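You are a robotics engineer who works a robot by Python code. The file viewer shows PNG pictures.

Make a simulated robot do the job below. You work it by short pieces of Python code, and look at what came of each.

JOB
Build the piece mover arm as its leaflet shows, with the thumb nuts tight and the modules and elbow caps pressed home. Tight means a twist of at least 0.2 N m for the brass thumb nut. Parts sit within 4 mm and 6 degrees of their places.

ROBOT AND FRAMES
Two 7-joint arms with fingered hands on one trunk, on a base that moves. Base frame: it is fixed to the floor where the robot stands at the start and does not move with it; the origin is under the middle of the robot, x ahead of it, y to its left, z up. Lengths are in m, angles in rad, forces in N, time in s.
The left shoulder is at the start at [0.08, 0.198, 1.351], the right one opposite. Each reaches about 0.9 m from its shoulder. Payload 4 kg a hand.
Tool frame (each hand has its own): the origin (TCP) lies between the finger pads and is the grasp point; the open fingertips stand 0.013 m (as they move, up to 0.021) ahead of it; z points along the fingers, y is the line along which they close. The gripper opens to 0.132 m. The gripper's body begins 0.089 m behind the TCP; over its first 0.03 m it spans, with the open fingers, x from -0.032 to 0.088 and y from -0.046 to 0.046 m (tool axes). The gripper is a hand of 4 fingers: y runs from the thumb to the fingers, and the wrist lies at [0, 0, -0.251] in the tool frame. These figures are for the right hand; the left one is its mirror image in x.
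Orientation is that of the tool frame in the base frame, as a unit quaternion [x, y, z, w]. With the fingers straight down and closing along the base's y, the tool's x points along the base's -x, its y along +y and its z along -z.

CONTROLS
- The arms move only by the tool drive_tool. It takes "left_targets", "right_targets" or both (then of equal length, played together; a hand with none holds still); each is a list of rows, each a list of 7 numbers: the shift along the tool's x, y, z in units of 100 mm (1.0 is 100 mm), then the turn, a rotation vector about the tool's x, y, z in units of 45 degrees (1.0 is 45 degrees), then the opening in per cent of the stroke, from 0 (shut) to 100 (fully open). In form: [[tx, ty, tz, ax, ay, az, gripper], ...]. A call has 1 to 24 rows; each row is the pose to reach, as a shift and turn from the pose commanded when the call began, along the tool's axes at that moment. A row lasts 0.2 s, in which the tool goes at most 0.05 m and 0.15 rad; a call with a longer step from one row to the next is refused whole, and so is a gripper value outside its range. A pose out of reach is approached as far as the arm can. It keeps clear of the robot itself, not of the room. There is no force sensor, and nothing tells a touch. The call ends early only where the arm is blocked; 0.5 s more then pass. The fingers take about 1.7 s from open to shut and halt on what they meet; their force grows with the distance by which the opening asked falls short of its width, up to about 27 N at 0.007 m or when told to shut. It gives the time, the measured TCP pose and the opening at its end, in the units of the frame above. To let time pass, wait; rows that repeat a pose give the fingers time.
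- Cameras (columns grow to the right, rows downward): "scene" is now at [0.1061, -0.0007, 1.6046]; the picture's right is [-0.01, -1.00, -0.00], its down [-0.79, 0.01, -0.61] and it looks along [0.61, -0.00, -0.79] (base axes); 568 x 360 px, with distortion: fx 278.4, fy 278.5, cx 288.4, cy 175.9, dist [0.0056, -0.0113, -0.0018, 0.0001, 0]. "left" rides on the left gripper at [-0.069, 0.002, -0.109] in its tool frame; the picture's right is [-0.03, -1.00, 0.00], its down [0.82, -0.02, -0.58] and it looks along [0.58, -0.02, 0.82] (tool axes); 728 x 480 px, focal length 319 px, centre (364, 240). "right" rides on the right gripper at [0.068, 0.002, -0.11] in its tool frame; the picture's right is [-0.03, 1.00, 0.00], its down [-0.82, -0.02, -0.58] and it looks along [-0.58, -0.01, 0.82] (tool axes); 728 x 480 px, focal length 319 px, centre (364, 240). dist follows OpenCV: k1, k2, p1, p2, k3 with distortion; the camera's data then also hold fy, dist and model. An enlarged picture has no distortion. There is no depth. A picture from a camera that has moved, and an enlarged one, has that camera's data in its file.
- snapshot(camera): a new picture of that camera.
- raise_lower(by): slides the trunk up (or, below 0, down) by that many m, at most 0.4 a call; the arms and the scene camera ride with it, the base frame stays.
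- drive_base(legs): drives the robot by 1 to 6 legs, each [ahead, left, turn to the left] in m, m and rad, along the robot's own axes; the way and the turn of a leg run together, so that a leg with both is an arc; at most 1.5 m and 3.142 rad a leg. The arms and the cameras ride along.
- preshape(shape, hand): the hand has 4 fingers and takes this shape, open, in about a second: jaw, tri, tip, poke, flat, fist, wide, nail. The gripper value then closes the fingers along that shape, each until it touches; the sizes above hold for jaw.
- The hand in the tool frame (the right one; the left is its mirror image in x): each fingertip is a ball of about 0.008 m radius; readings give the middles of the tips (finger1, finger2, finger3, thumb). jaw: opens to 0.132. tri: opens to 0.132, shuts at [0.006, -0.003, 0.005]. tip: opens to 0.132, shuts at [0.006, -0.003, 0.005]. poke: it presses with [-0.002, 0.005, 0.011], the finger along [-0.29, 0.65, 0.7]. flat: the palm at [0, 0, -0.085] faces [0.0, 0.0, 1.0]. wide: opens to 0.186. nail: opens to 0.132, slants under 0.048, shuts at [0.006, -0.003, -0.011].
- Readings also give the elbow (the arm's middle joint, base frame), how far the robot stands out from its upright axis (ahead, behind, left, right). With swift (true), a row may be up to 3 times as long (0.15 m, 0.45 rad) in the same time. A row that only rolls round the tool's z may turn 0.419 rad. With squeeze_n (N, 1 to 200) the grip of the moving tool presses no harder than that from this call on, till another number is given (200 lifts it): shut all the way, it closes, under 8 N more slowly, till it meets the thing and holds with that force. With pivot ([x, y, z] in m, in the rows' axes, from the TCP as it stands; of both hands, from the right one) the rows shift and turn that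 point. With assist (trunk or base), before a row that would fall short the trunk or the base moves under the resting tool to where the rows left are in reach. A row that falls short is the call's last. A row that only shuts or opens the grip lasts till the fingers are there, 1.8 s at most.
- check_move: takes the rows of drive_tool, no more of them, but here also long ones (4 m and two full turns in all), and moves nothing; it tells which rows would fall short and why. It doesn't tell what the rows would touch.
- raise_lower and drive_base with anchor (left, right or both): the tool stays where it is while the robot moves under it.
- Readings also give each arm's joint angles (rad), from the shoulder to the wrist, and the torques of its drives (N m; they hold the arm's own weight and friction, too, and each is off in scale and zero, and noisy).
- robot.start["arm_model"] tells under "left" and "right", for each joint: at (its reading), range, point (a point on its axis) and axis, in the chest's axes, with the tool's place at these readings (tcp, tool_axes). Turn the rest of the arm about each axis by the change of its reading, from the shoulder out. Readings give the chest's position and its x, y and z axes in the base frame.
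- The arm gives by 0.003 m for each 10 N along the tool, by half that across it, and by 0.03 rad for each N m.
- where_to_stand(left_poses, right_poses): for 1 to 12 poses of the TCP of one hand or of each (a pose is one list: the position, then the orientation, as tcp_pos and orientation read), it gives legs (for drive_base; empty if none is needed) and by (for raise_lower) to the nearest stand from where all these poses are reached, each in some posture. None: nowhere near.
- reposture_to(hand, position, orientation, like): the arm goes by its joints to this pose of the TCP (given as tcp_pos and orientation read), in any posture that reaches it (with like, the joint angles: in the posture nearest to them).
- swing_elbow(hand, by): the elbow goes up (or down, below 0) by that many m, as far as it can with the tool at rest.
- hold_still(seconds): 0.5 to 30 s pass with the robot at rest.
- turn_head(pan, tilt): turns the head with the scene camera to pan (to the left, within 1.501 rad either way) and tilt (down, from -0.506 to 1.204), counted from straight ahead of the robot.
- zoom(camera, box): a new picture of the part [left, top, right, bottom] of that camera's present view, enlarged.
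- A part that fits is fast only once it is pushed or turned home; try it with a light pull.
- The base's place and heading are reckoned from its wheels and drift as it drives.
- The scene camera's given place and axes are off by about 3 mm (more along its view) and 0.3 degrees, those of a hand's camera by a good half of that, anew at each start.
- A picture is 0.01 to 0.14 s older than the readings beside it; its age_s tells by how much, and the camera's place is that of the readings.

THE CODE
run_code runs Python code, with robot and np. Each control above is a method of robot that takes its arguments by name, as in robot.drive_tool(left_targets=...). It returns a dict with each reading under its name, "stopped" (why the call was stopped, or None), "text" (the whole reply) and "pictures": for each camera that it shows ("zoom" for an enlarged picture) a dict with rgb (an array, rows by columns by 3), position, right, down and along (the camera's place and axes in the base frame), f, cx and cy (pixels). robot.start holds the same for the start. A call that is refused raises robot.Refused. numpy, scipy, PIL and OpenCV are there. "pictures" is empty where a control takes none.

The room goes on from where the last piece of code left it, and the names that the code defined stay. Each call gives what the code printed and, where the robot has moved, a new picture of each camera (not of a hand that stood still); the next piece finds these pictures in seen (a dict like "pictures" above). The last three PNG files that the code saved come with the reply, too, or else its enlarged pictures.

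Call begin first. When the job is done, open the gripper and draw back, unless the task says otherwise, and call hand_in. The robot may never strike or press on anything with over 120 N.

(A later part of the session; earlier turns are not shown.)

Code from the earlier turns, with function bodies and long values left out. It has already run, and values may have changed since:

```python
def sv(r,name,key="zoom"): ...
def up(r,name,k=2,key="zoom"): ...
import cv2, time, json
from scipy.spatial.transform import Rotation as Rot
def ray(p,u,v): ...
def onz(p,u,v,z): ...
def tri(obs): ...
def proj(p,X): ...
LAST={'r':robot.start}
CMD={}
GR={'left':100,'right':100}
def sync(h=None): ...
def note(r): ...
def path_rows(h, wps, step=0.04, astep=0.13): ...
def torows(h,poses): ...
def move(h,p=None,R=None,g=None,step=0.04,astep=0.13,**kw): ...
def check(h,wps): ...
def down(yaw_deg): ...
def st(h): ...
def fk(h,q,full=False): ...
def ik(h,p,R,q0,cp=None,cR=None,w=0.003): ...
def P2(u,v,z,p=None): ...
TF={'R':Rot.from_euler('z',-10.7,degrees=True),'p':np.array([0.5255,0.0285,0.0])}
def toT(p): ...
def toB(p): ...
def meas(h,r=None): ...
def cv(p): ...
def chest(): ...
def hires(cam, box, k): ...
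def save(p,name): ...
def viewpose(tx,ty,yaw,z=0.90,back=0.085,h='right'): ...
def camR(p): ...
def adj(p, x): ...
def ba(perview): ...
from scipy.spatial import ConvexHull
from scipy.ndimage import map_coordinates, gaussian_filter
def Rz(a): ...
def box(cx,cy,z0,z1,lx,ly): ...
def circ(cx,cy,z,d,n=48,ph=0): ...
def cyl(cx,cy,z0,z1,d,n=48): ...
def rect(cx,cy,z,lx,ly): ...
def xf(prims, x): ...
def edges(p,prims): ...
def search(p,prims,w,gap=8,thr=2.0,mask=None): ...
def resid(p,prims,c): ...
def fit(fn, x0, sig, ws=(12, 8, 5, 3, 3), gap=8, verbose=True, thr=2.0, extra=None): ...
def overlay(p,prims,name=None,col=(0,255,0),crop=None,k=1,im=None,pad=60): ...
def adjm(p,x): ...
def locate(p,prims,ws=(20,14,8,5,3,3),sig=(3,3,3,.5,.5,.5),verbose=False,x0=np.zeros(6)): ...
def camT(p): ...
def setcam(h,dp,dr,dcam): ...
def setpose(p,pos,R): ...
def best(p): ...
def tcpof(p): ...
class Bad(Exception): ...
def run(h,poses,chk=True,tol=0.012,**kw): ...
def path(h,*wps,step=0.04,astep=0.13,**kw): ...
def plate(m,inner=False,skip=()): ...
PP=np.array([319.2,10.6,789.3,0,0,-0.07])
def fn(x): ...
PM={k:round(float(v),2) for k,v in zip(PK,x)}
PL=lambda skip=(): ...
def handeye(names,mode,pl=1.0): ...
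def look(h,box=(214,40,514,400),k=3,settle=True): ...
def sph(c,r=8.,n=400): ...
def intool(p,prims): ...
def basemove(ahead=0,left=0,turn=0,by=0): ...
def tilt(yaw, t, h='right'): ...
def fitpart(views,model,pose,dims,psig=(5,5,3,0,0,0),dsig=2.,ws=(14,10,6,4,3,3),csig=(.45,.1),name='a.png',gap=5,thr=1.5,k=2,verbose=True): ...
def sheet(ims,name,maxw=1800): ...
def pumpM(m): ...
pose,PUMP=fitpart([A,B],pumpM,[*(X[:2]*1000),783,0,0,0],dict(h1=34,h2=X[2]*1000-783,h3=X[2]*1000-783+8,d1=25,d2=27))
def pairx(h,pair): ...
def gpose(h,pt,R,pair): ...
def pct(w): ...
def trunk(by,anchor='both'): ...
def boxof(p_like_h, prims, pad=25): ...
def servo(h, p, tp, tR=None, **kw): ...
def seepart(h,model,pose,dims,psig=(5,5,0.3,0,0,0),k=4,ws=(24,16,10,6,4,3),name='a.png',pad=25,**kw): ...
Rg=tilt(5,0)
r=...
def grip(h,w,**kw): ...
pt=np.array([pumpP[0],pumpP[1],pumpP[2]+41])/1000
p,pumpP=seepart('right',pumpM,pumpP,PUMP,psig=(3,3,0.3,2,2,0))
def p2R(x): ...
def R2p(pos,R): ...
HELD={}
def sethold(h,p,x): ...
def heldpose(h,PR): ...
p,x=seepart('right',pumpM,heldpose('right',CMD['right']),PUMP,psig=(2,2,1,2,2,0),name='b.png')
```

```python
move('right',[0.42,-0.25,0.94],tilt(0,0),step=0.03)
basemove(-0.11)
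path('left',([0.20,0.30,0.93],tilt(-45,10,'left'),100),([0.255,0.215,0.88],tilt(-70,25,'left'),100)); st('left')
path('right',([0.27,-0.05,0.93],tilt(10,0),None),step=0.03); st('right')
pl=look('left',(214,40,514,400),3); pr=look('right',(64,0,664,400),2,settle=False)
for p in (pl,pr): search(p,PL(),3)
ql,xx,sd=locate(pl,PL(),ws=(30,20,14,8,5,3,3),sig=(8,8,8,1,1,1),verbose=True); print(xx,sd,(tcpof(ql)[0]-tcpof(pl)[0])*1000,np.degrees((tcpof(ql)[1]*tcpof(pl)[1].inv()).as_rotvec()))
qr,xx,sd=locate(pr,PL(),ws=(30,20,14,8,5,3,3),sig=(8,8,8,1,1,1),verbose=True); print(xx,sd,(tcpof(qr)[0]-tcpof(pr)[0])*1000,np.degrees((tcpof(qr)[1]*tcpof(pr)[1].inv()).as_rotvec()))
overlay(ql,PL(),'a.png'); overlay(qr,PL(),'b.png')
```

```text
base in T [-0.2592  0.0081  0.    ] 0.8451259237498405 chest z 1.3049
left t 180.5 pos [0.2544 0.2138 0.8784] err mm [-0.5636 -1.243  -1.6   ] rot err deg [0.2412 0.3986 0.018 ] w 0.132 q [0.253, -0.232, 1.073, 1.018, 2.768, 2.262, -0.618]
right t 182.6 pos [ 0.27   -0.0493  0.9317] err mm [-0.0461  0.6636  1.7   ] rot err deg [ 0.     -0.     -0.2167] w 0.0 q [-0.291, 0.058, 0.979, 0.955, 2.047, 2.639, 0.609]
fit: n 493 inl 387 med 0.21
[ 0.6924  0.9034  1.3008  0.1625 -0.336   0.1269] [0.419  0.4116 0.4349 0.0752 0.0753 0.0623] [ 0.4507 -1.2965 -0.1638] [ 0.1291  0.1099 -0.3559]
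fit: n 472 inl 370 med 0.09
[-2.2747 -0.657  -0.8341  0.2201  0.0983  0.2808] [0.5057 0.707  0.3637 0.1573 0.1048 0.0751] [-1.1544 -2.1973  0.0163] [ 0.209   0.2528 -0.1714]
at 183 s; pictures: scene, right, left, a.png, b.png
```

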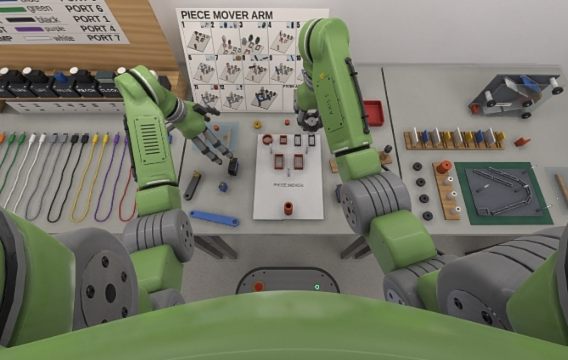

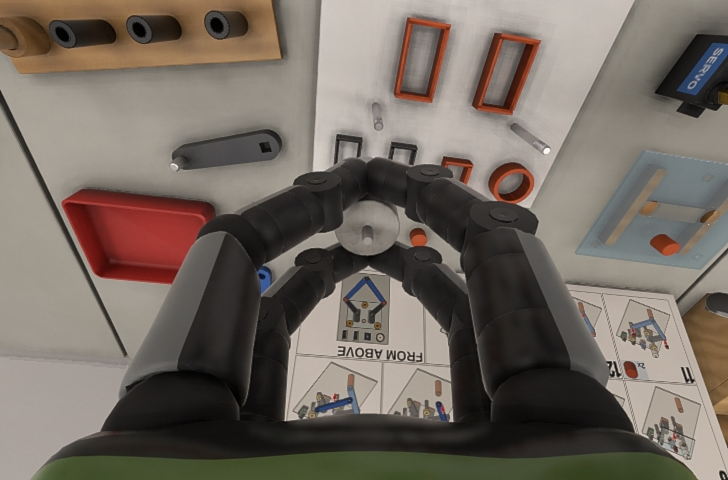

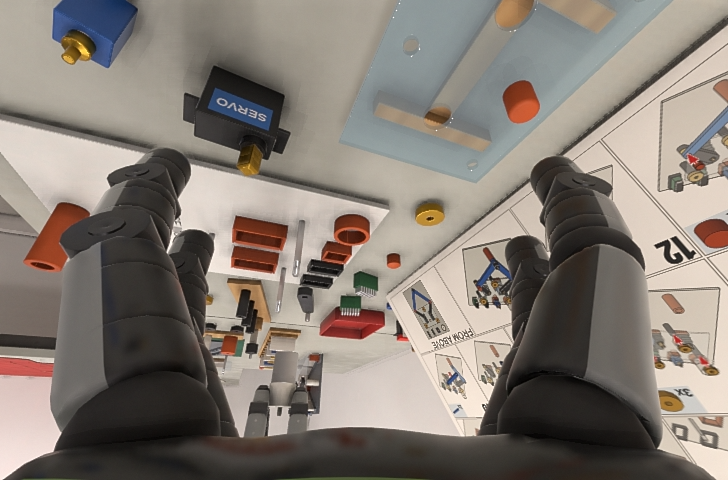

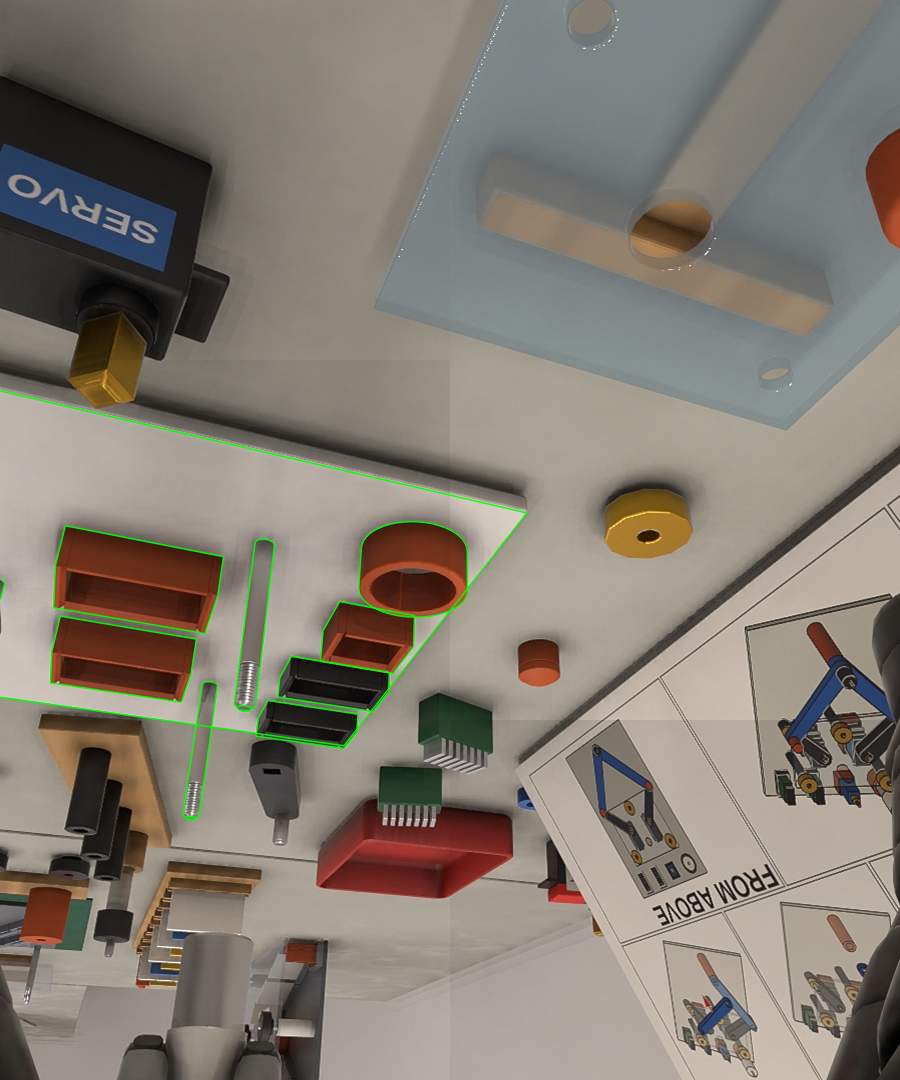

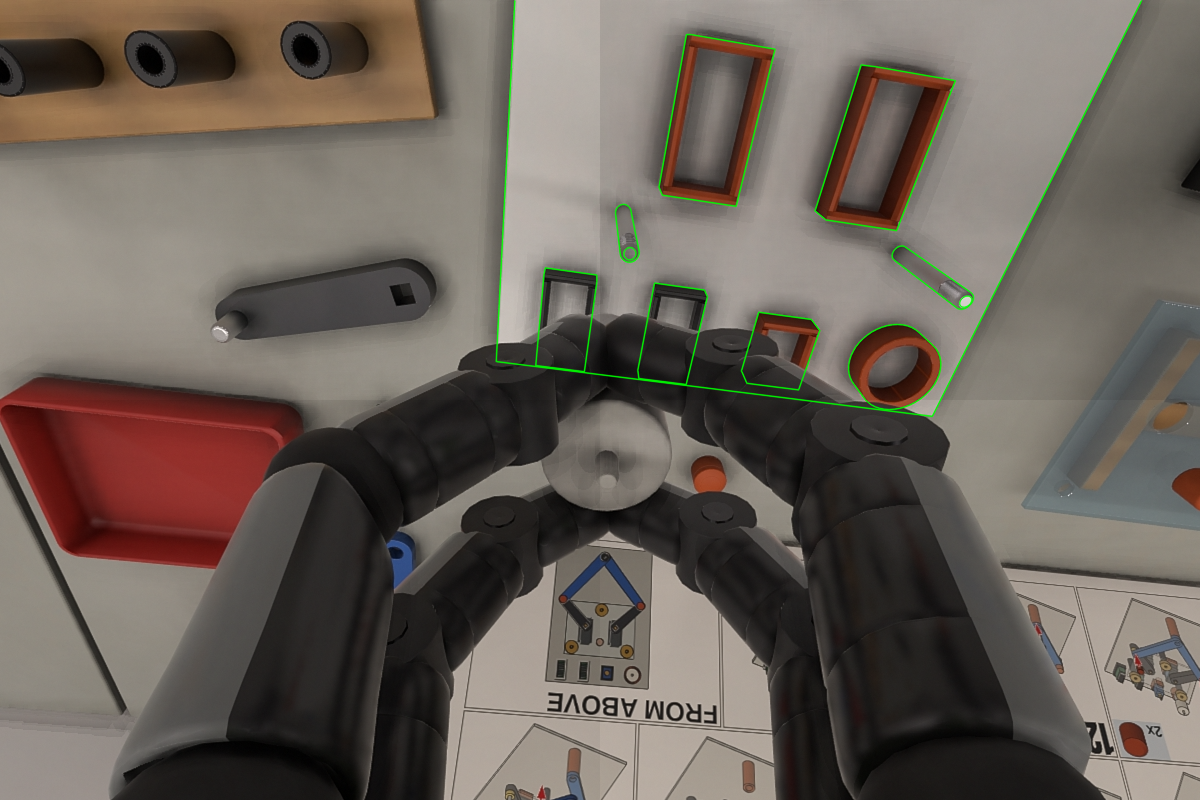

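```python
def shiftT(d,dyaw,about):
    # points known at x are really at Rz(x-about)+about+d
    Rd=Rot.from_euler('z',dyaw,degrees=True); about=np.array(about,float); d=np.array([d[0],d[1],0.])
    t=about+d-Rd.apply(about)
    for h in CMD: CMD[h]=(Rd.apply(CMD[h][0])+t,Rd*CMD[h][1])
    Rn=TF['R']*Rd.inv(); TF['p']=TF['p']-Rn.apply(t); TF['R']=Rn
shiftT([-0.0002,-0.0017],-0.25,[0.26,0.08,0])
SPH=sph([0,0,0],1,40)
def handsolids(h,PR,tips=None):
    tips=np.array(LAST['r'][h+'_fingertips'] if tips is None else tips)*1000; P,R=PR; out=[]
    for t in tips:
        y=abs(t[1]); s=np.sign(t[1]); x=np.sign(t[0])*18; ys=[4,14.5,28,41,74]
        d=np.array([x,s*np.interp(y,ys,[22,31,43,54,74]),np.interp(y,ys,[-7,-8,-9,-11,-16])])
        m=np.array([x,s*np.interp(y,ys,[40,45,52,58,64]),np.interp(y,ys,[-38,-40,-43,-46,-50])]); b=np.array([x,s*29,-90]); t=np.array([x,t[1],t[2]])
        S2=SPH*[1.15,1,1]
        out+=[np.vstack([t+SPH*9,d+SPH*9]),np.vstack([d+S2*9.8,m+S2*10.3]),np.vstack([m+S2*10.5,b+S2*11])]
    out.append(box(0,0,-140,-89,72,92))
    return [P+R.apply(v/1000) for v in out]
def hulleq(v):
    e=ConvexHull(v).equations; return np.unique(e.round(7),axis=0)
def visible(o,X,eqs,shrink=0.0003):
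    vis=np.ones(len(X),bool); D=X-o
    for e in eqs:
        num=-(e[:,:3]@o+e[:,3]+shrink); den=D@e[:,:3].T
        with np.errstate(divide='ignore',invalid='ignore'): t=num[None,:]/den
        te=np.where(den<0,t,-np.inf).max(1); tx=np.where(den>0,t,np.inf).min(1)
        vis&=~((te<tx)&(te<0.998)&(tx>0))
    return vis
def samples(p,prims,gap):
    I=[];J=[];T=[];N=[];U=[];off=0;PI=[]
    for pi,((uv,prs),(k,v)) in enumerate(zip(edges(p,prims),prims)):
        acc=gap/2; dep=(v-p['position'])@p['along']
        for i,j in prs:
            d=uv[j]-uv[i]; L=np.hypot(*d)
            if L<1e-6 or L>8000 or min(dep[i],dep[j])<0.01: continue
            while acc<L:
                t=acc/L; acc+=gap
                I.append(off+i);J.append(off+j);T.append(t);N.append([d[1]/L,-d[0]/L]);U.append(uv[i]+d*t);PI.append(pi)
            acc-=L
        off+=len(v)
    if not I: return None
    I,J,T,N,U,PI=map(np.array,(I,J,T,N,U,PI)); H,W=p['rgb'].shape[:2]
    ok=(U[:,0]>5)&(U[:,0]<W-6)&(U[:,1]>5)&(U[:,1]<H-6)
    v=np.vstack([q for _,q in prims]); dep=(v-p['position'])@p['along']; t3=T/dep[J]/(T/dep[J]+(1-T)/dep[I])
    X=v[I]+(v[J]-v[I])*t3[:,None]
    eqs=list(p.get('occ',[]))+[hulleq(q) for k,q in prims if k=='hull']
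    ok[ok]=visible(p['position'],X[ok],eqs)
    if not ok.any(): return None
    return [a[ok] for a in (I,J,T,N,U,PI)]
def smooth(p):
    if 'sm' not in p: p['sm']=gaussian_filter(p['rgb'].astype(np.float32)**0.75*4,(0.9,0.9,0))
def search(p,prims,w,gap=8,thr=2.0,mask=None):
    smooth(p); im=p['sm']; S_=samples(p,prims,gap)
    if S_ is None: return None
    I,J,T,N,U,PI=S_; s=np.arange(-w-1,w+1.01,0.5); Tn=N[:,::-1]*[1,-1]; prof=0
    for a in(-2,0,2):
        Q=U[:,None,:]+s[None,:,None]*N[:,None,:]+a*Tn[:,None,:]
        prof=prof+cv2.remap(im,Q[...,0].astype(np.float32),Q[...,1].astype(np.float32),cv2.INTER_LINEAR,borderMode=cv2.BORDER_REPLICATE)/3
    g=np.linalg.norm(prof[:,2:]-prof[:,:-2],axis=2); s=s[1:-1]
    pk=(g[:,1:-1]>=g[:,2:])&(g[:,1:-1]>=g[:,:-2])
    sc=g[:,1:-1]*pk*np.exp(-0.5*(s[1:-1]/w)**2); m=sc.argmax(1)+1; ar=np.arange(len(m))
    a,b,c=g[ar,m-1],g[ar,m],g[ar,m+1]; d=s[m]+0.5*0.5*(a-c)/np.minimum(a-2*b+c,-1e-6); ok=sc.max(1)>thr
    return dict(I=I[ok],J=J[ok],T=T[ok],N=N[ok],Q=(U+d[:,None]*N)[ok],PI=PI[ok],n=len(ok))
def overlay(p,prims,name=None,col=(0,255,0),crop=None,k=1,im=None,pad=60):
    im=p['rgb'].copy() if im is None else im
    if k!=1: im=cv2.resize(im,None,fx=k,fy=k,interpolation=cv2.INTER_CUBIC)
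    S_=samples(p,prims,5/k)
    if S_ is not None:
        for u,n in zip((S_[4]+.5)*k-.5,S_[3]):
            t=np.array([n[1],-n[0]]); cv2.line(im,tuple(int(a) for a in np.round((u-t)*16)),tuple(int(a) for a in np.round((u+t)*16)),col,1,cv2.LINE_AA,4)
    if crop is not None:
        al=(proj(p,np.vstack([v for _,v in (prims if crop is True else crop)]))+.5)*k; a=np.maximum(al.min(0)-pad,0).astype(int); b=(al.max(0)+pad).astype(int); im=im[a[1]:b[1],a[0]:b[0]]
    if name: save(im,name)
    return im
def look(h,box=(214,40,514,400),k=3,settle=True):
    if settle: note(robot.hold_still(seconds=0.6))
    p=best(hires(h,list(box),k)); smooth(p)
    if h!='scene':
        o='left' if h=='right' else 'right'
        p['own']=[hulleq(v) for v in handsolids(h,tcpof(p))]; p['occ']=p['own']+[hulleq(v) for v in handsolids(o,CMD[o])]
    return p
DONE={}   # parts in place: name -> (model,dims,pose)
def world(skip=()): return PL(skip)+[q for k,(m,d,x) in DONE.items() if k not in skip for q in xf(m(d),x)]
def solids(prims): return [hulleq(v) for k,v in prims if k=='hull']
def loc(p,extra=(),skip=(),ws=(16,10,6,4,3),sig=(2,2,2,.4,.4,.4),verbose=True):
    base=p.get('occ',[]); q=dict(p); q['occ']=base+solids(extra)
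    q,xx,sd=locate(q,world(skip),ws=ws,sig=sig,verbose=verbose)
    if verbose: print('  cam',p['cam'],'corr',xx.round(2),'sd',sd.round(2))
    if p['cam']!='scene':
        o='left' if p['cam']=='right' else 'right'
        base=[hulleq(v) for v in handsolids(p['cam'],tcpof(q))]+p['occ'][13:]
    q['occ']=base+solids(world(skip)); return q
def slot(x,y,z=0,yaw=0): # plate coordinates (mm) -> pose
    return np.r_[PP[:3]+Rz(np.radians(PP[5]))@np.array([x,y,z]),0,0,PP[5]+yaw]
def tcpfor(h,x):
    Rt=p2R(x)*HELD[h][1].inv(); return x[:3]/1000-Rt.apply(HELD[h][0]),Rt
def other(h): return 'left' if h=='right' else 'right'
def dual(h,model,dims,psig=(2,2,1.5,2,2,0),kh=3,ko=4,boxh=(164,0,564,330),boxo=(214,100,514,400),ws=(16,10,6,4,3),name='a.png',skip=(),obs=True,extra=None,zk=2):
    x0=heldpose(h,CMD[h]); pr=xf(model(dims),x0)
    vs=[loc(look(h,boxh,kh),pr,skip)]
    if obs: vs.append(loc(look(other(h),boxo,ko,settle=False),pr,skip))
    x0=heldpose(h,tcpof(vs[0]))
    x,_=fitpart(vs,model,x0,dims,psig=psig,dsig=0,csig=(0,0),ws=ws,name=None); sethold(h,vs[0],x)
    pr=xf(model(dims),x); ims=[]
    for v in vs:
        im=overlay(v,world(skip),col=(0,160,255),k=zk); q=dict(v); 
        S_=samples(v,pr,5/zk)
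        if S_ is not None:
            for u in (S_[4]+.5)*zk-.5: cv2.circle(im,tuple(int(a) for a in np.round(u*16)),12,(0,255,0),-1,cv2.LINE_AA,4)
        al=(proj(v,np.vstack([q for _,q in pr]+([] if extra is None else [extra])))+.5)*zk; a=np.maximum(al.min(0)-140,0).astype(int); b=(al.max(0)+140).astype(int); ims.append(im[a[1]:b[1],a[0]:b[0]])
    sheet(ims,name); return vs,x
tgt=slot(PM['rx'],PM['ry'],0,5)
x=heldpose('right',CMD['right']); tgt[5]=x[5]
P,R=tcpfor('right',tgt+[0,0,20,0,0,0])
path('right',(P+[0,0,0.06],R,None),step=0.03); move('right',P,step=0.015); st('right')
vs,x=dual('right',pumpM,PUMP); print('to target',(x-tgt).round(2))
```

```text
right t 185.8 pos [0.2963 0.0781 0.8553] err mm [ 0.3299  0.9805 -0.2491] rot err deg [-0.0601  0.0559 -0.1014] w 0.0 q [-0.499, 0.52, 0.372, 0.853, 2.393, 2.18, 1.145]
fit: n 388 inl 372 med 0.15
  cam right corr [ 0.01  0.48 -0.81  0.11  0.05 -0.11] sd [0.2  0.26 0.13 0.09 0.06 0.04]
fit: n 532 inl 429 med 0.19
  cam left corr [ 0.29 -0.22 -0.2   0.14 -0.13 -0.01] sd [0.29 0.3  0.32 0.06 0.06 0.05]
fit: n 404 inl 270 med 0.44
pose [295.76  78.66 809.6   -0.44   0.03   5.25] sd [0.1  0.25 0.08 0.31 0.14 0.  ] 
in hand mm [-0.4189  0.5583 46.1147] axis [ 0.0122  0.0199 -0.9997]
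to target [ 0.06  0.03 20.3  -0.44  0.03  0.17]
at 186 s; pictures: scene, right, a.png
```

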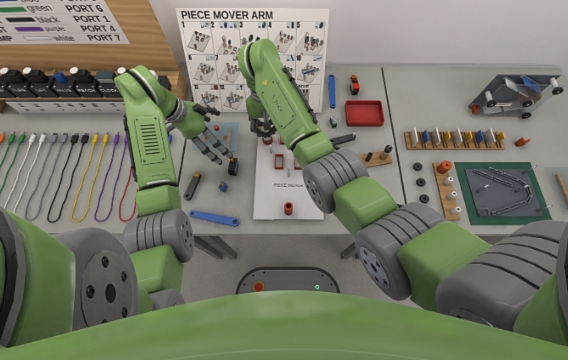

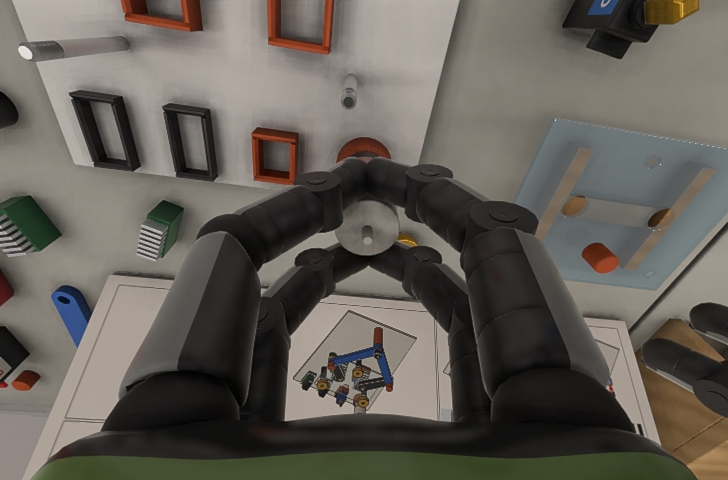

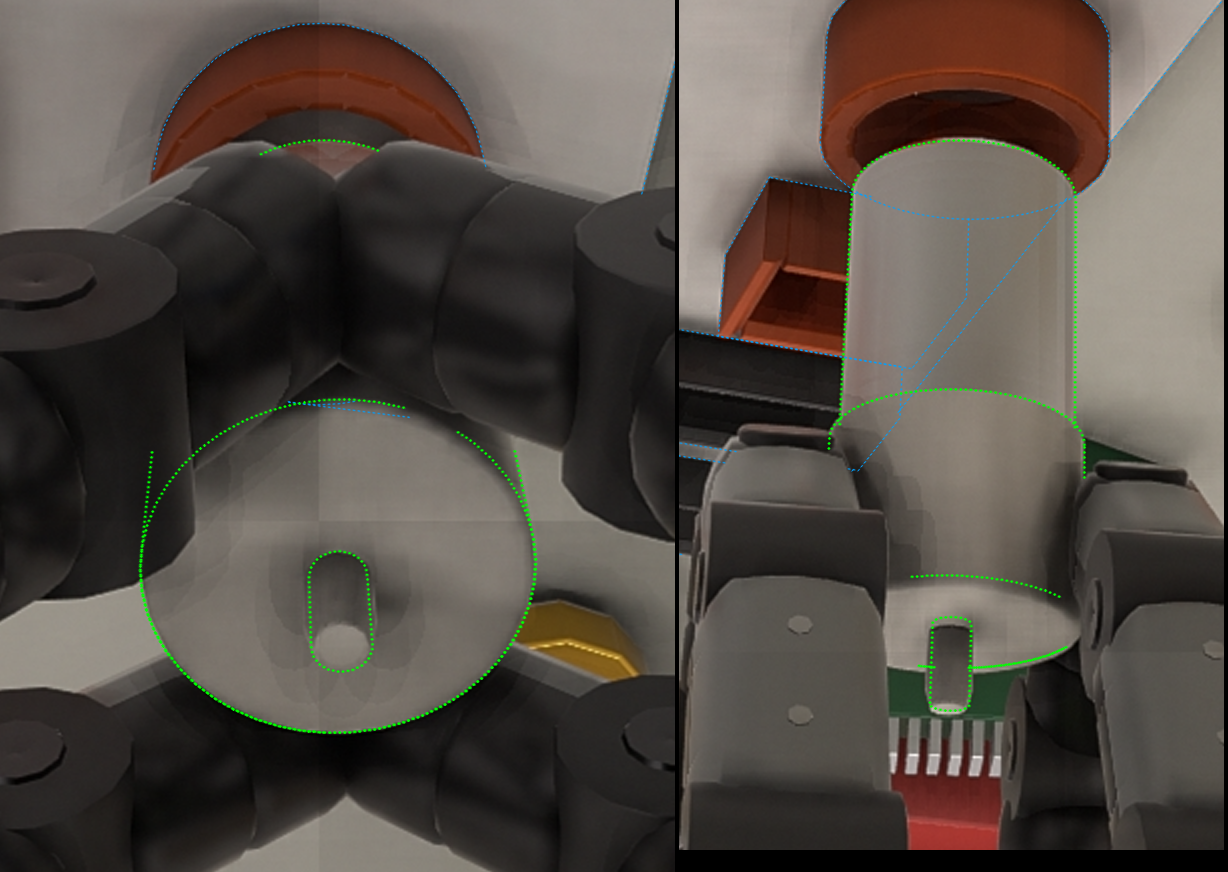

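```python
def goto(h,vs,xt,**kw):
    P,R=tcpfor(h,xt); return servo(h,vs[0],P,R,**kw)
def dz(h,mm,step=0.003,**kw): return move(h,CMD[h][0]+[0,0,mm/1000],step=step,**kw)
def tq(h): return LAST['r'][h+'_joint torques']
print(tq('right'))
goto('right',vs,tgt+[0,0,17,0,0,0],step=0.003); dz('right',-9); print(tq('right'))
vs,x=dual('right',pumpM,PUMP); print('to target',(x-tgt).round(2)); st('right')
```

```text
[-0.61, 16.97, 13.2, 6.59, 0.03, 0.12, 0.04]
[-0.09, 16.57, 13.02, 6.78, 0.13, 0.05, 0.09]
fit: n 364 inl 349 med 0.17
  cam right corr [-0.28  0.84 -0.7   0.21  0.01 -0.04] sd [0.18 0.22 0.12 0.08 0.06 0.04]
fit: n 516 inl 442 med 0.28
  cam left corr [ 0.22  0.17 -0.04  0.2  -0.13 -0.04] sd [0.3  0.3  0.33 0.06 0.06 0.05]
fit: n 351 inl 253 med 0.56
pose [295.44  77.54 797.81  -0.35  -0.17   4.76] sd [0.16 0.35 0.08 0.43 0.22 0.  ] 
in hand mm [-0.5177  0.2135 46.0296] axis [ 0.0157  0.0274 -0.9995]
to target [-0.26 -1.09  8.51 -0.35 -0.17 -0.32]
right t 189.0 pos [0.2963 0.0766 0.843 ] err mm [ 0.3949 -0.1617 -0.2415] rot err deg [ 0.0849  0.0782 -0.2774] w 0.0 q [-0.494, 0.522, 0.344, 0.855, 2.429, 2.133, 1.178]
at 189 s; pictures: scene, right, a.png
```

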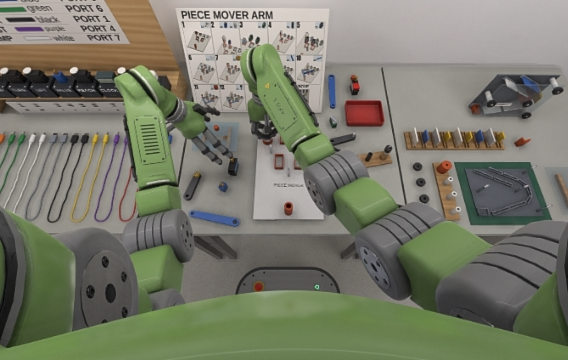

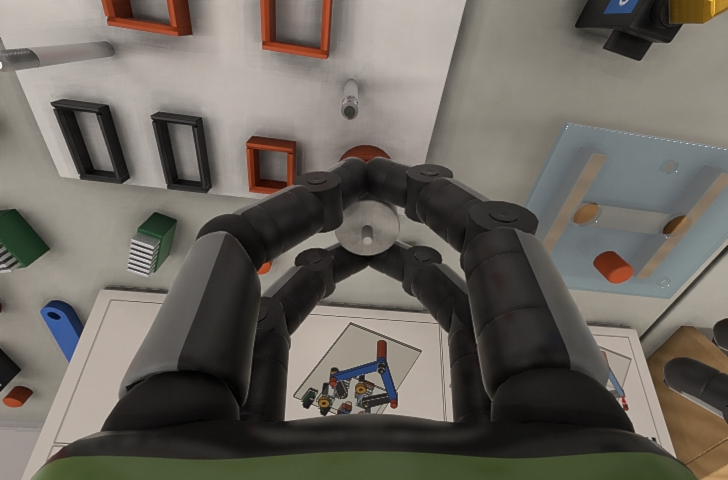

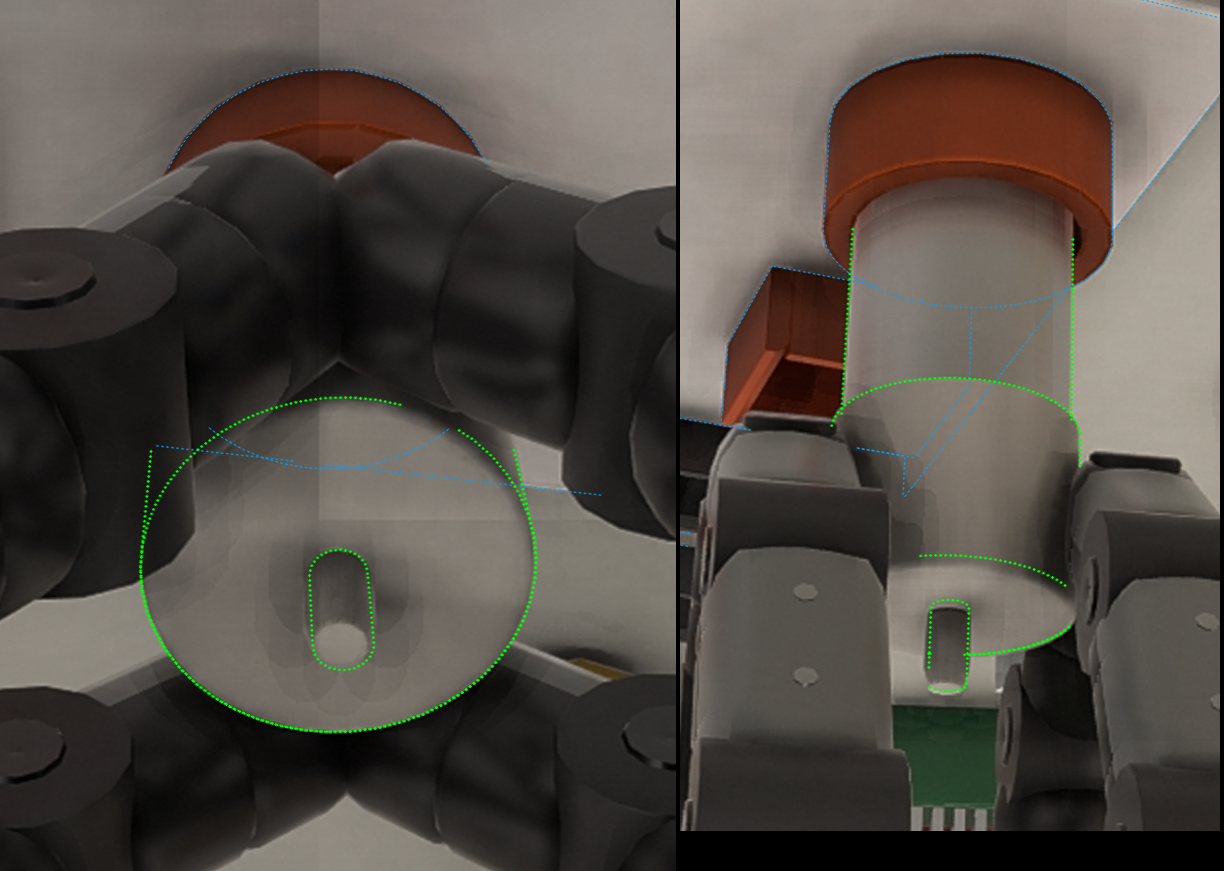

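```python
def jac(h):
    q=np.array(LAST['r'][h+'_joint angles']); P0,R0=fk(h,q); J=[]
    for i in range(7):
        d=q.copy(); d[i]+=1e-4; P,R=fk(h,d); J.append(np.r_[(P-P0),cv2.Rodrigues(R@R0.T)[0].ravel()]/1e-4)
    return np.array(J).T
TQ0={}
def tare(h): TQ0[h]=np.array(tq(h))
def force(h):
    J=jac(h)[:3]; w=1/np.array([.35,.45,.4,.25,.1,.1,.05]); return np.linalg.lstsq(J.T*w[:,None],-(np.array(tq(h))-TQ0[h])*w,rcond=None)[0]
def stepdown(h,steps,**kw):
    for s in steps:
        dz(h,s,**kw); print('cmd z %.1f'%(CMD[h][0][2]*1000),'meas-cmd',((meas(h)[0]-CMD[h][0])*1000).round(1),'F',force(h).round(1),'w',LAST['r'][h+'_grip_width'])
tare('right'); move('right',CMD['right'][0]+[0,0.0005,-0.002],step=0.003)
stepdown('right',[-2,-2,-2,-2,-2])
vs,x=dual('right',pumpM,PUMP); print('to target',(x-tgt).round(2)); st('right'); print(tcpof(vs[0])[0])
```

```text
cmd z 839.2 meas-cmd [ 0.7  0.2 -0. ] F [-0.3  0.1 -0.4] w 0.0
cmd z 837.2 meas-cmd [-0.   0.5  2.7] F [ 0.3 -0.1 -0.1] w 0.0
cmd z 835.2 meas-cmd [0.6 0.6 1.8] F [-0.7  0.   1. ] w 0.0
cmd z 833.2 meas-cmd [0.7 0.7 3.6] F [-1.3 -0.6  3.7] w 0.0
cmd z 831.2 meas-cmd [0.5 1.7 5.2] F [-2.5 -1.4  7.4] w 0.0
fit: n 356 inl 323 med 0.18
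  cam right corr [-0.6   0.96 -0.99  0.15  0.02  0.01] sd [0.16 0.21 0.11 0.08 0.05 0.04]
fit: n 510 inl 410 med 0.17
  cam left corr [ 0.21 -0.16 -0.42  0.08 -0.16  0.  ] sd [0.29 0.3  0.32 0.06 0.06 0.05]
fit: n 336 inl 238 med 0.49
pose [295.7   78.21 790.29  -1.11   0.21   4.73] sd [0.19 0.4  0.09 0.48 0.24 0.  ] 
in hand mm [-0.0595 -0.3639 45.327 ] axis [ 0.0051  0.0413 -0.9991]
to target [-0.   -0.42  0.99 -1.11  0.21 -0.35]
right t 192.5 pos [0.2964 0.0789 0.8363] err mm [0.4695 1.6908 5.0585] rot err deg [ 0.0849  0.0782 -0.2774] w 0.0 q [-0.494, 0.539, 0.312, 0.841, 2.456, 2.089, 1.203]
[0.2963 0.0776 0.8356]
at 193 s; pictures: scene, right, a.png
```

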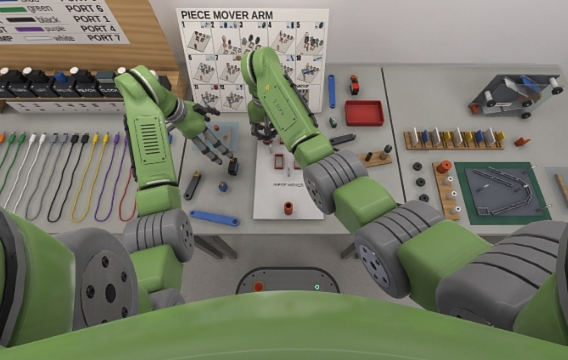

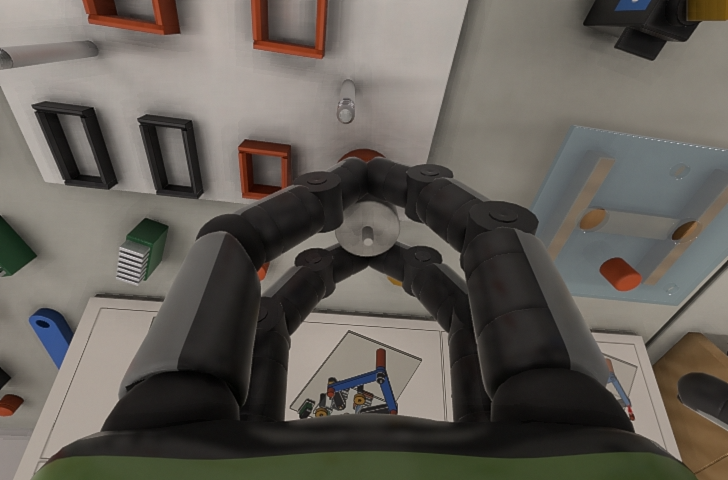

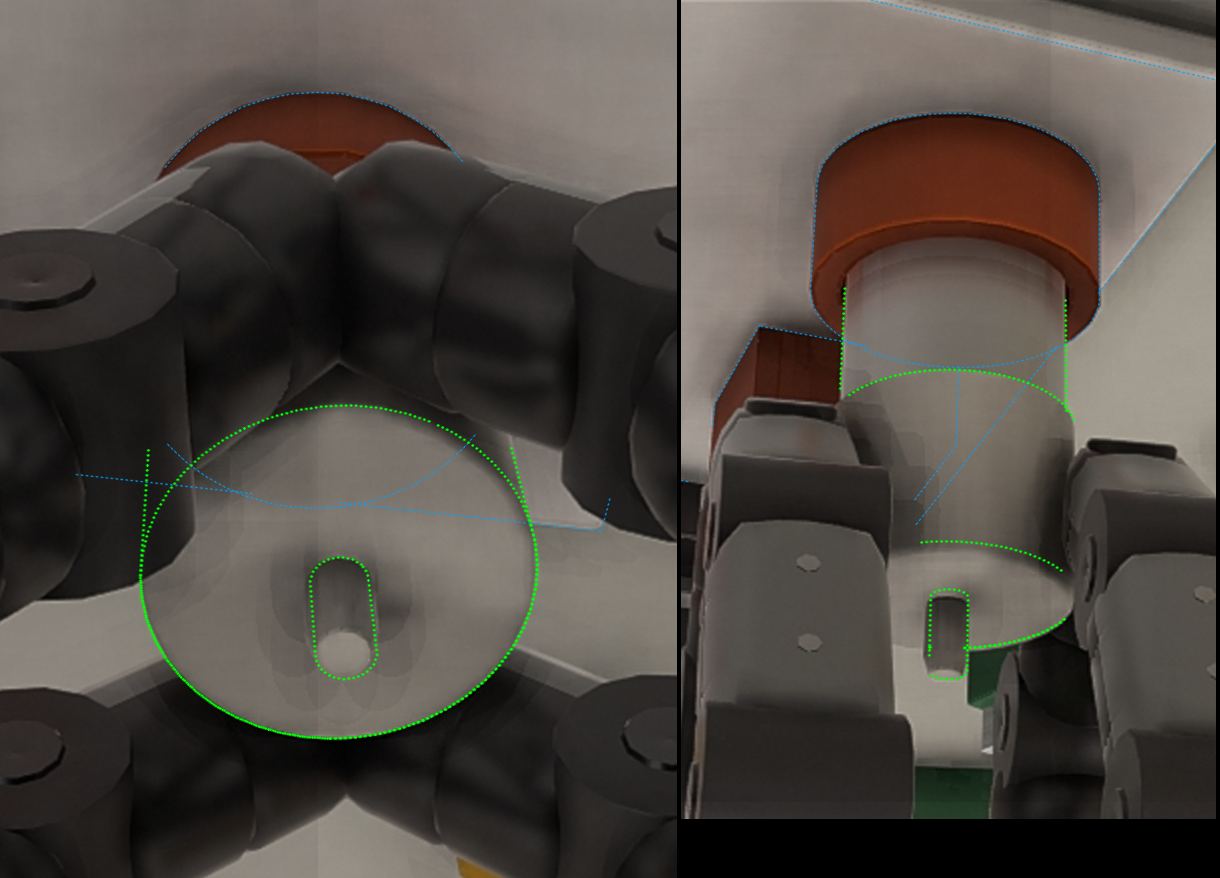

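```python
grip('right',0,squeeze_n=27)
stepdown('right',[-1.5,-1.5,-1.5])
vs,x=dual('right',pumpM,PUMP); print('to target',(x-tgt).round(2)); st('right'); print(tcpof(vs[0])[0])
```

```text
cmd z 829.7 meas-cmd [1.3 1.4 6. ] F [-0.4 -0.4  7. ] w 0.0
cmd z 828.2 meas-cmd [-0.7  0.2  6.7] F [-2.  -0.4  9.1] w 0.0
cmd z 826.7 meas-cmd [0.9 1.  7.1] F [-2.1 -0.7 10.8] w 0.0
fit: n 276 inl 252 med 0.20
  cam right corr [ 0.18  1.13 -1.72  0.13  0.01 -0.01] sd [0.18 0.22 0.18 0.08 0.07 0.05]
fit: n 503 inl 411 med 0.16
  cam left corr [ 0.24  0.04 -0.45  0.07 -0.16  0.01] sd [0.3  0.3  0.32 0.06 0.06 0.05]
fit: n 328 inl 240 med 0.46
pose [295.88  78.19 790.25  -0.97   0.06   4.79] sd [0.19 0.36 0.09 0.43 0.23 0.  ] 
in hand mm [-0.0041 -0.5057 42.4721] axis [ 0.0061  0.0407 -0.9992]
to target [ 0.18 -0.44  0.95 -0.97  0.06 -0.3 ]
right t 196.2 pos [0.2969 0.0782 0.8334] err mm [1.008  0.9766 6.6585] rot err deg [ 0.2184 -0.0158 -0.1645] w 0.0 q [-0.494, 0.541, 0.305, 0.84, 2.464, 2.073, 1.21]
[0.2964 0.0777 0.8327]
at 196 s; pictures: scene, a.png
```

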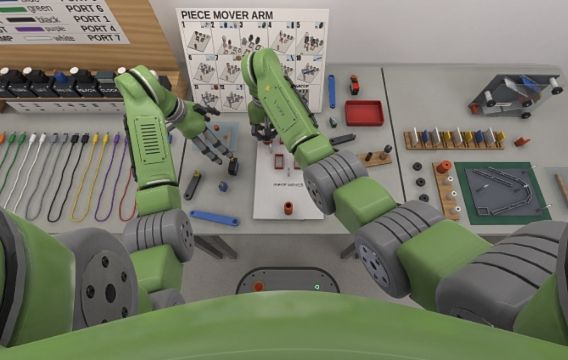

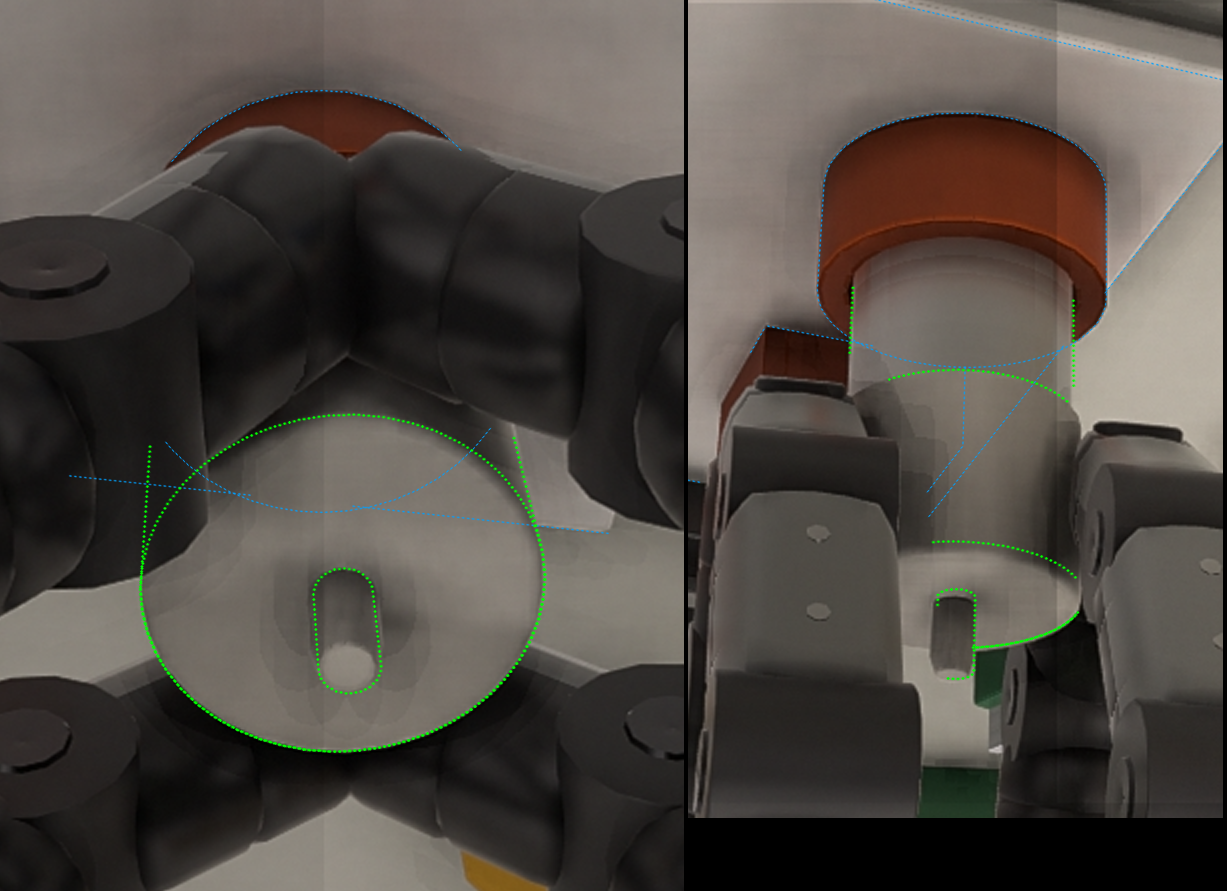

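```python
stepdown('right',[3,2,2,1.5,1.5])
vs,x=dual('right',pumpM,PUMP); print('to target',(x-tgt).round(2)); st('right'); print(tcpof(vs[0])[0])
```

```text
cmd z 829.7 meas-cmd [0.9 1.2 4. ] F [-0.1 -0.3  5.7] w 0.0
cmd z 831.7 meas-cmd [0.6 0.7 2.4] F [-0.8 -0.5  2.6] w 0.0
cmd z 833.7 meas-cmd [2.  1.1 0.9] F [ 0.1  0.3 -0.8] w 0.0
cmd z 835.2 meas-cmd [0.6 0.1 1.8] F [ 0.1  0.5 -1.1] w 0.0
cmd z 836.7 meas-cmd [ 0.2 -0.3  0.4] F [ 0.1  0.8 -0.8] w 0.0
fit: n 361 inl 330 med 0.17
  cam right corr [-0.1   0.   -0.26  0.19  0.05 -0.01] sd [0.16 0.2  0.11 0.08 0.05 0.04]
fit: n 510 inl 443 med 0.29
  cam left corr [ 0.35  0.44 -0.14  0.2  -0.13 -0.03] sd [0.3  0.3  0.33 0.06 0.06 0.05]
fit: n 351 inl 263 med 0.46
pose [295.61  77.14 793.71  -1.35  -0.01   4.76] sd [0.17 0.31 0.08 0.37 0.21 0.  ] 
in hand mm [-0.1272 -0.7267 43.1723] axis [ 0.0103  0.0441 -0.999 ]
to target [-0.1  -1.49  4.41 -1.35 -0.01 -0.32]
right t 199.1 pos [0.2961 0.0768 0.837 ] err mm [ 0.2422 -0.3848  0.2585] rot err deg [-0.0279  0.0582 -0.2769] w 0.0 q [-0.494, 0.532, 0.321, 0.846, 2.447, 2.101, 1.196]
[0.2961 0.077  0.8369]
at 199 s; pictures: scene, right, a.png
```

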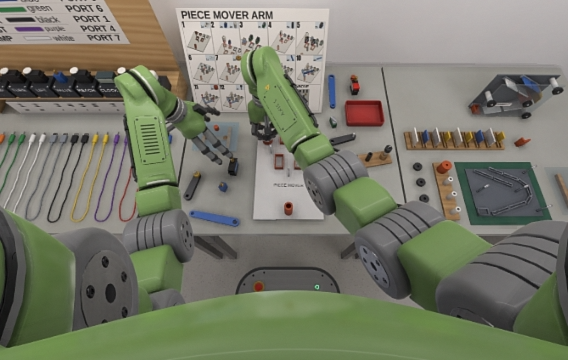

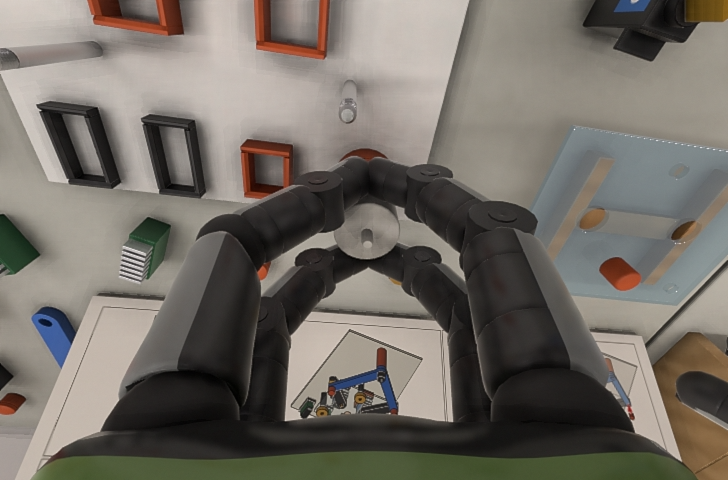

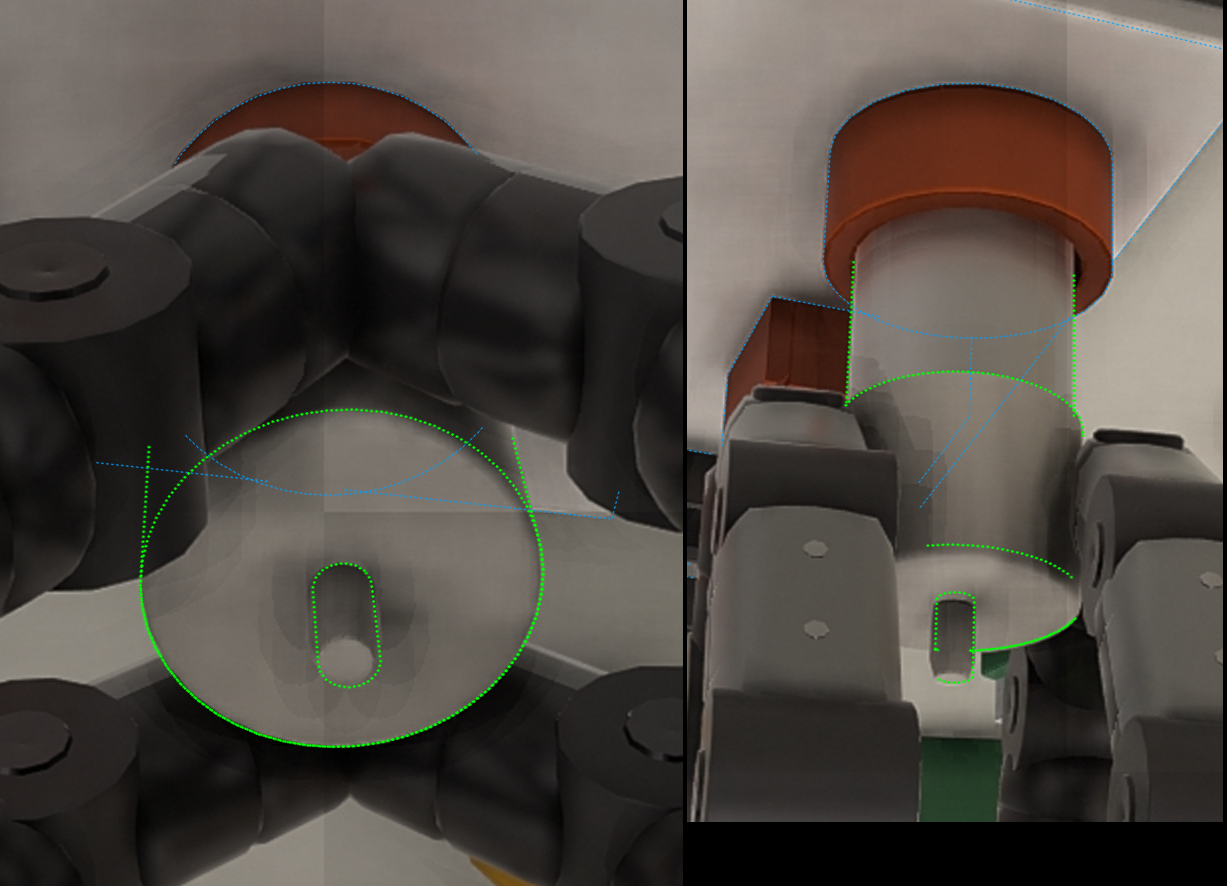

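```python
move('right',CMD['right'][0]+[0,0.0008,-0.003],step=0.003); stepdown('right',[-1.5])
grip('right',24,squeeze_n=200); dz('right',35,step=0.01)
def inspect(hs,model,dims,x0,psig=(1,1,2,2,2,0),name='a.png',skip=(),boxes=None,ws=(10,6,4,3),dsig=0):
    pr=xf(model(dims),x0); vs=[loc(look(h,(boxes or {}).get(h,(194,40,534,400)),4,settle=(i==0)),pr,skip) for i,h in enumerate(hs)]
    x,d=fitpart(vs,model,x0,dims,psig=psig,dsig=dsig,csig=(0,0),ws=ws,name=name); return vs,x,d
vs,x,d=inspect(['right','left'],pumpM,PUMP,tgt+[0,0,0.9,0,0,0],dsig=dict(h2=1,h3=1,d1=1,d2=1)); print((x-tgt).round(2))
```

```text
cmd z 832.2 meas-cmd [0.1 0.  0.9] F [-0.1 -0.3  2.2] w 0.0
fit: n 367 inl 329 med 0.16
  cam right corr [ 0.08  0.11 -0.34  0.16 -0.01 -0.09] sd [0.2  0.28 0.12 0.09 0.05 0.04]
fit: n 582 inl 498 med 0.28
  cam left corr [ 0.36  0.55 -0.19  0.22 -0.13 -0.05] sd [0.29 0.26 0.32 0.05 0.05 0.04]
fit: n 517 inl 400 med 0.44
pose [295.28  78.09 790.27   0.14  -0.23   5.08] sd [0.14 0.15 0.12 0.19 0.19 0.  ] {'h1': 30.0, 'h2': 50.68, 'h3': 58.52, 'd1': 24.74, 'd2': 26.64}
[-0.43 -0.53  0.97  0.14 -0.23  0.  ]
at 204 s; pictures: scene, right, a.png
```

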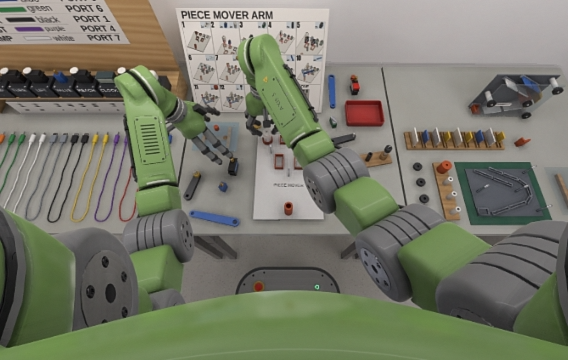

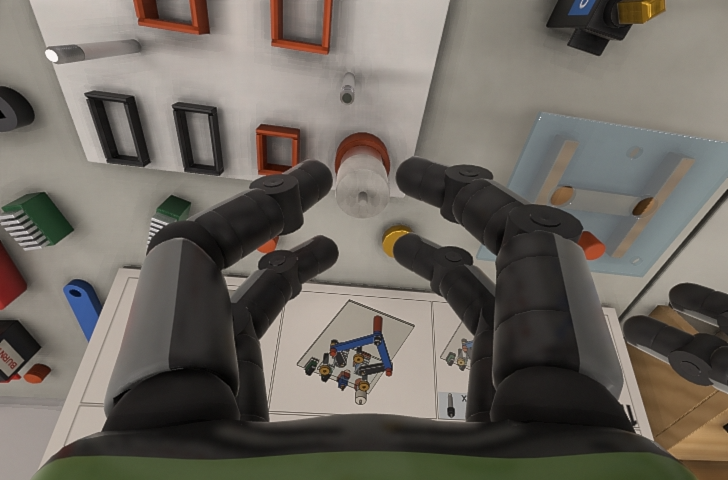

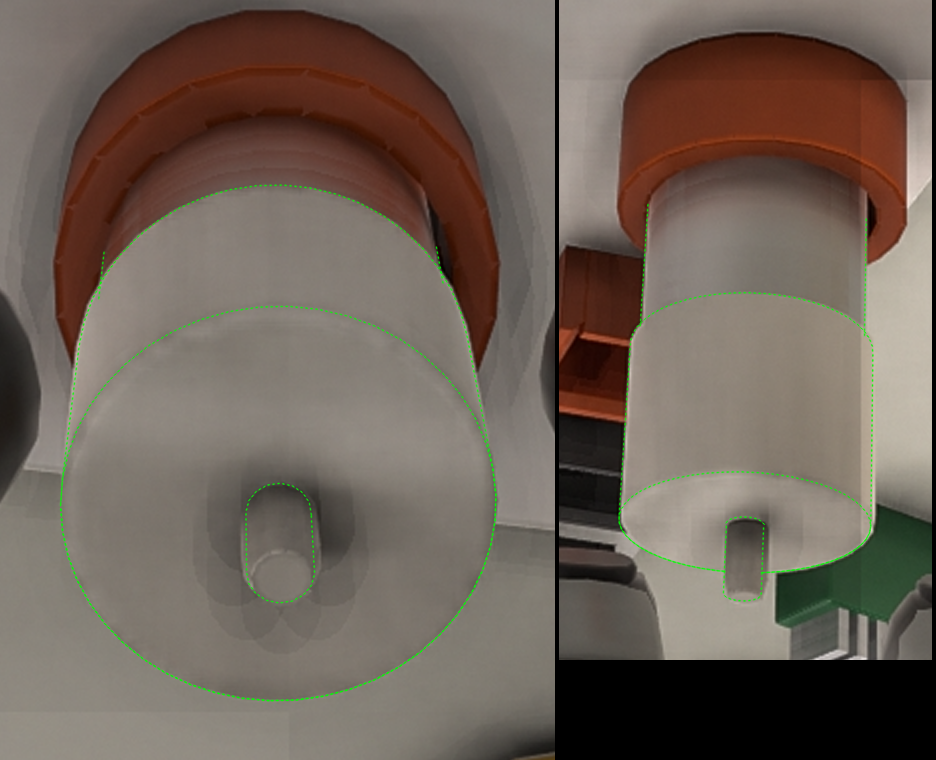

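```python
PUMP=dict(h1=31,h2=51.65,h3=59.5,d1=24.8,d2=26.7); xp=x-[0,0,0.97,0,0,0]
grip('right',5)
Rg=tilt(10,0); top=(xp[:3]+[0,0,52])/1000
servo('right',vs[0],gpose('right',top+[0,0,0.024],Rg,'near'),Rg,step=0.01)
note(robot.hold_still(seconds=0.5)); tare('right')
stepdown('right',[-10,-4,-2,-2,-2,-2,-2,-2])
p=look('left',(254,160,454,360),4); save(p,'a.png'); print(LAST['r']['right_fingertips'])
```

```text
cmd z 859.6 meas-cmd [-0.5  0.6  1.4] F [-1.2 -0.5  0.9] w 0.0048
cmd z 855.6 meas-cmd [ 0.9 -0.   2.4] F [-0.7 -0.3  1.4] w 0.0048
cmd z 853.6 meas-cmd [1.6 0.5 2.4] F [-0.7 -0.1  2.6] w 0.005
cmd z 851.6 meas-cmd [1.5 0.4 4.1] F [-0.6 -1.4  6.5] w 0.0056
cmd z 849.6 meas-cmd [1.8 0.6 6. ] F [-1.9 -1.8  8.6] w 0.0057
cmd z 847.6 meas-cmd [2.1 0.9 8.1] F [-2.6 -3.4 13.2] w 0.005
cmd z 845.6 meas-cmd [ 2.1  0.7 10. ] F [-2.5 -2.2 14.9] w 0.0051
cmd z 843.6 meas-cmd [ 0.9  0.7 11.9] F [-3.4 -3.9 18.5] w 0.0058
[[0.0185, 0.01, 0.005], [-0.0178, 0.0101, 0.005], [-0.0171, -0.0116, 0.0041], [0.0191, -0.0103, 0.0052]]
at 213 s; pictures: scene, right, a.png
```

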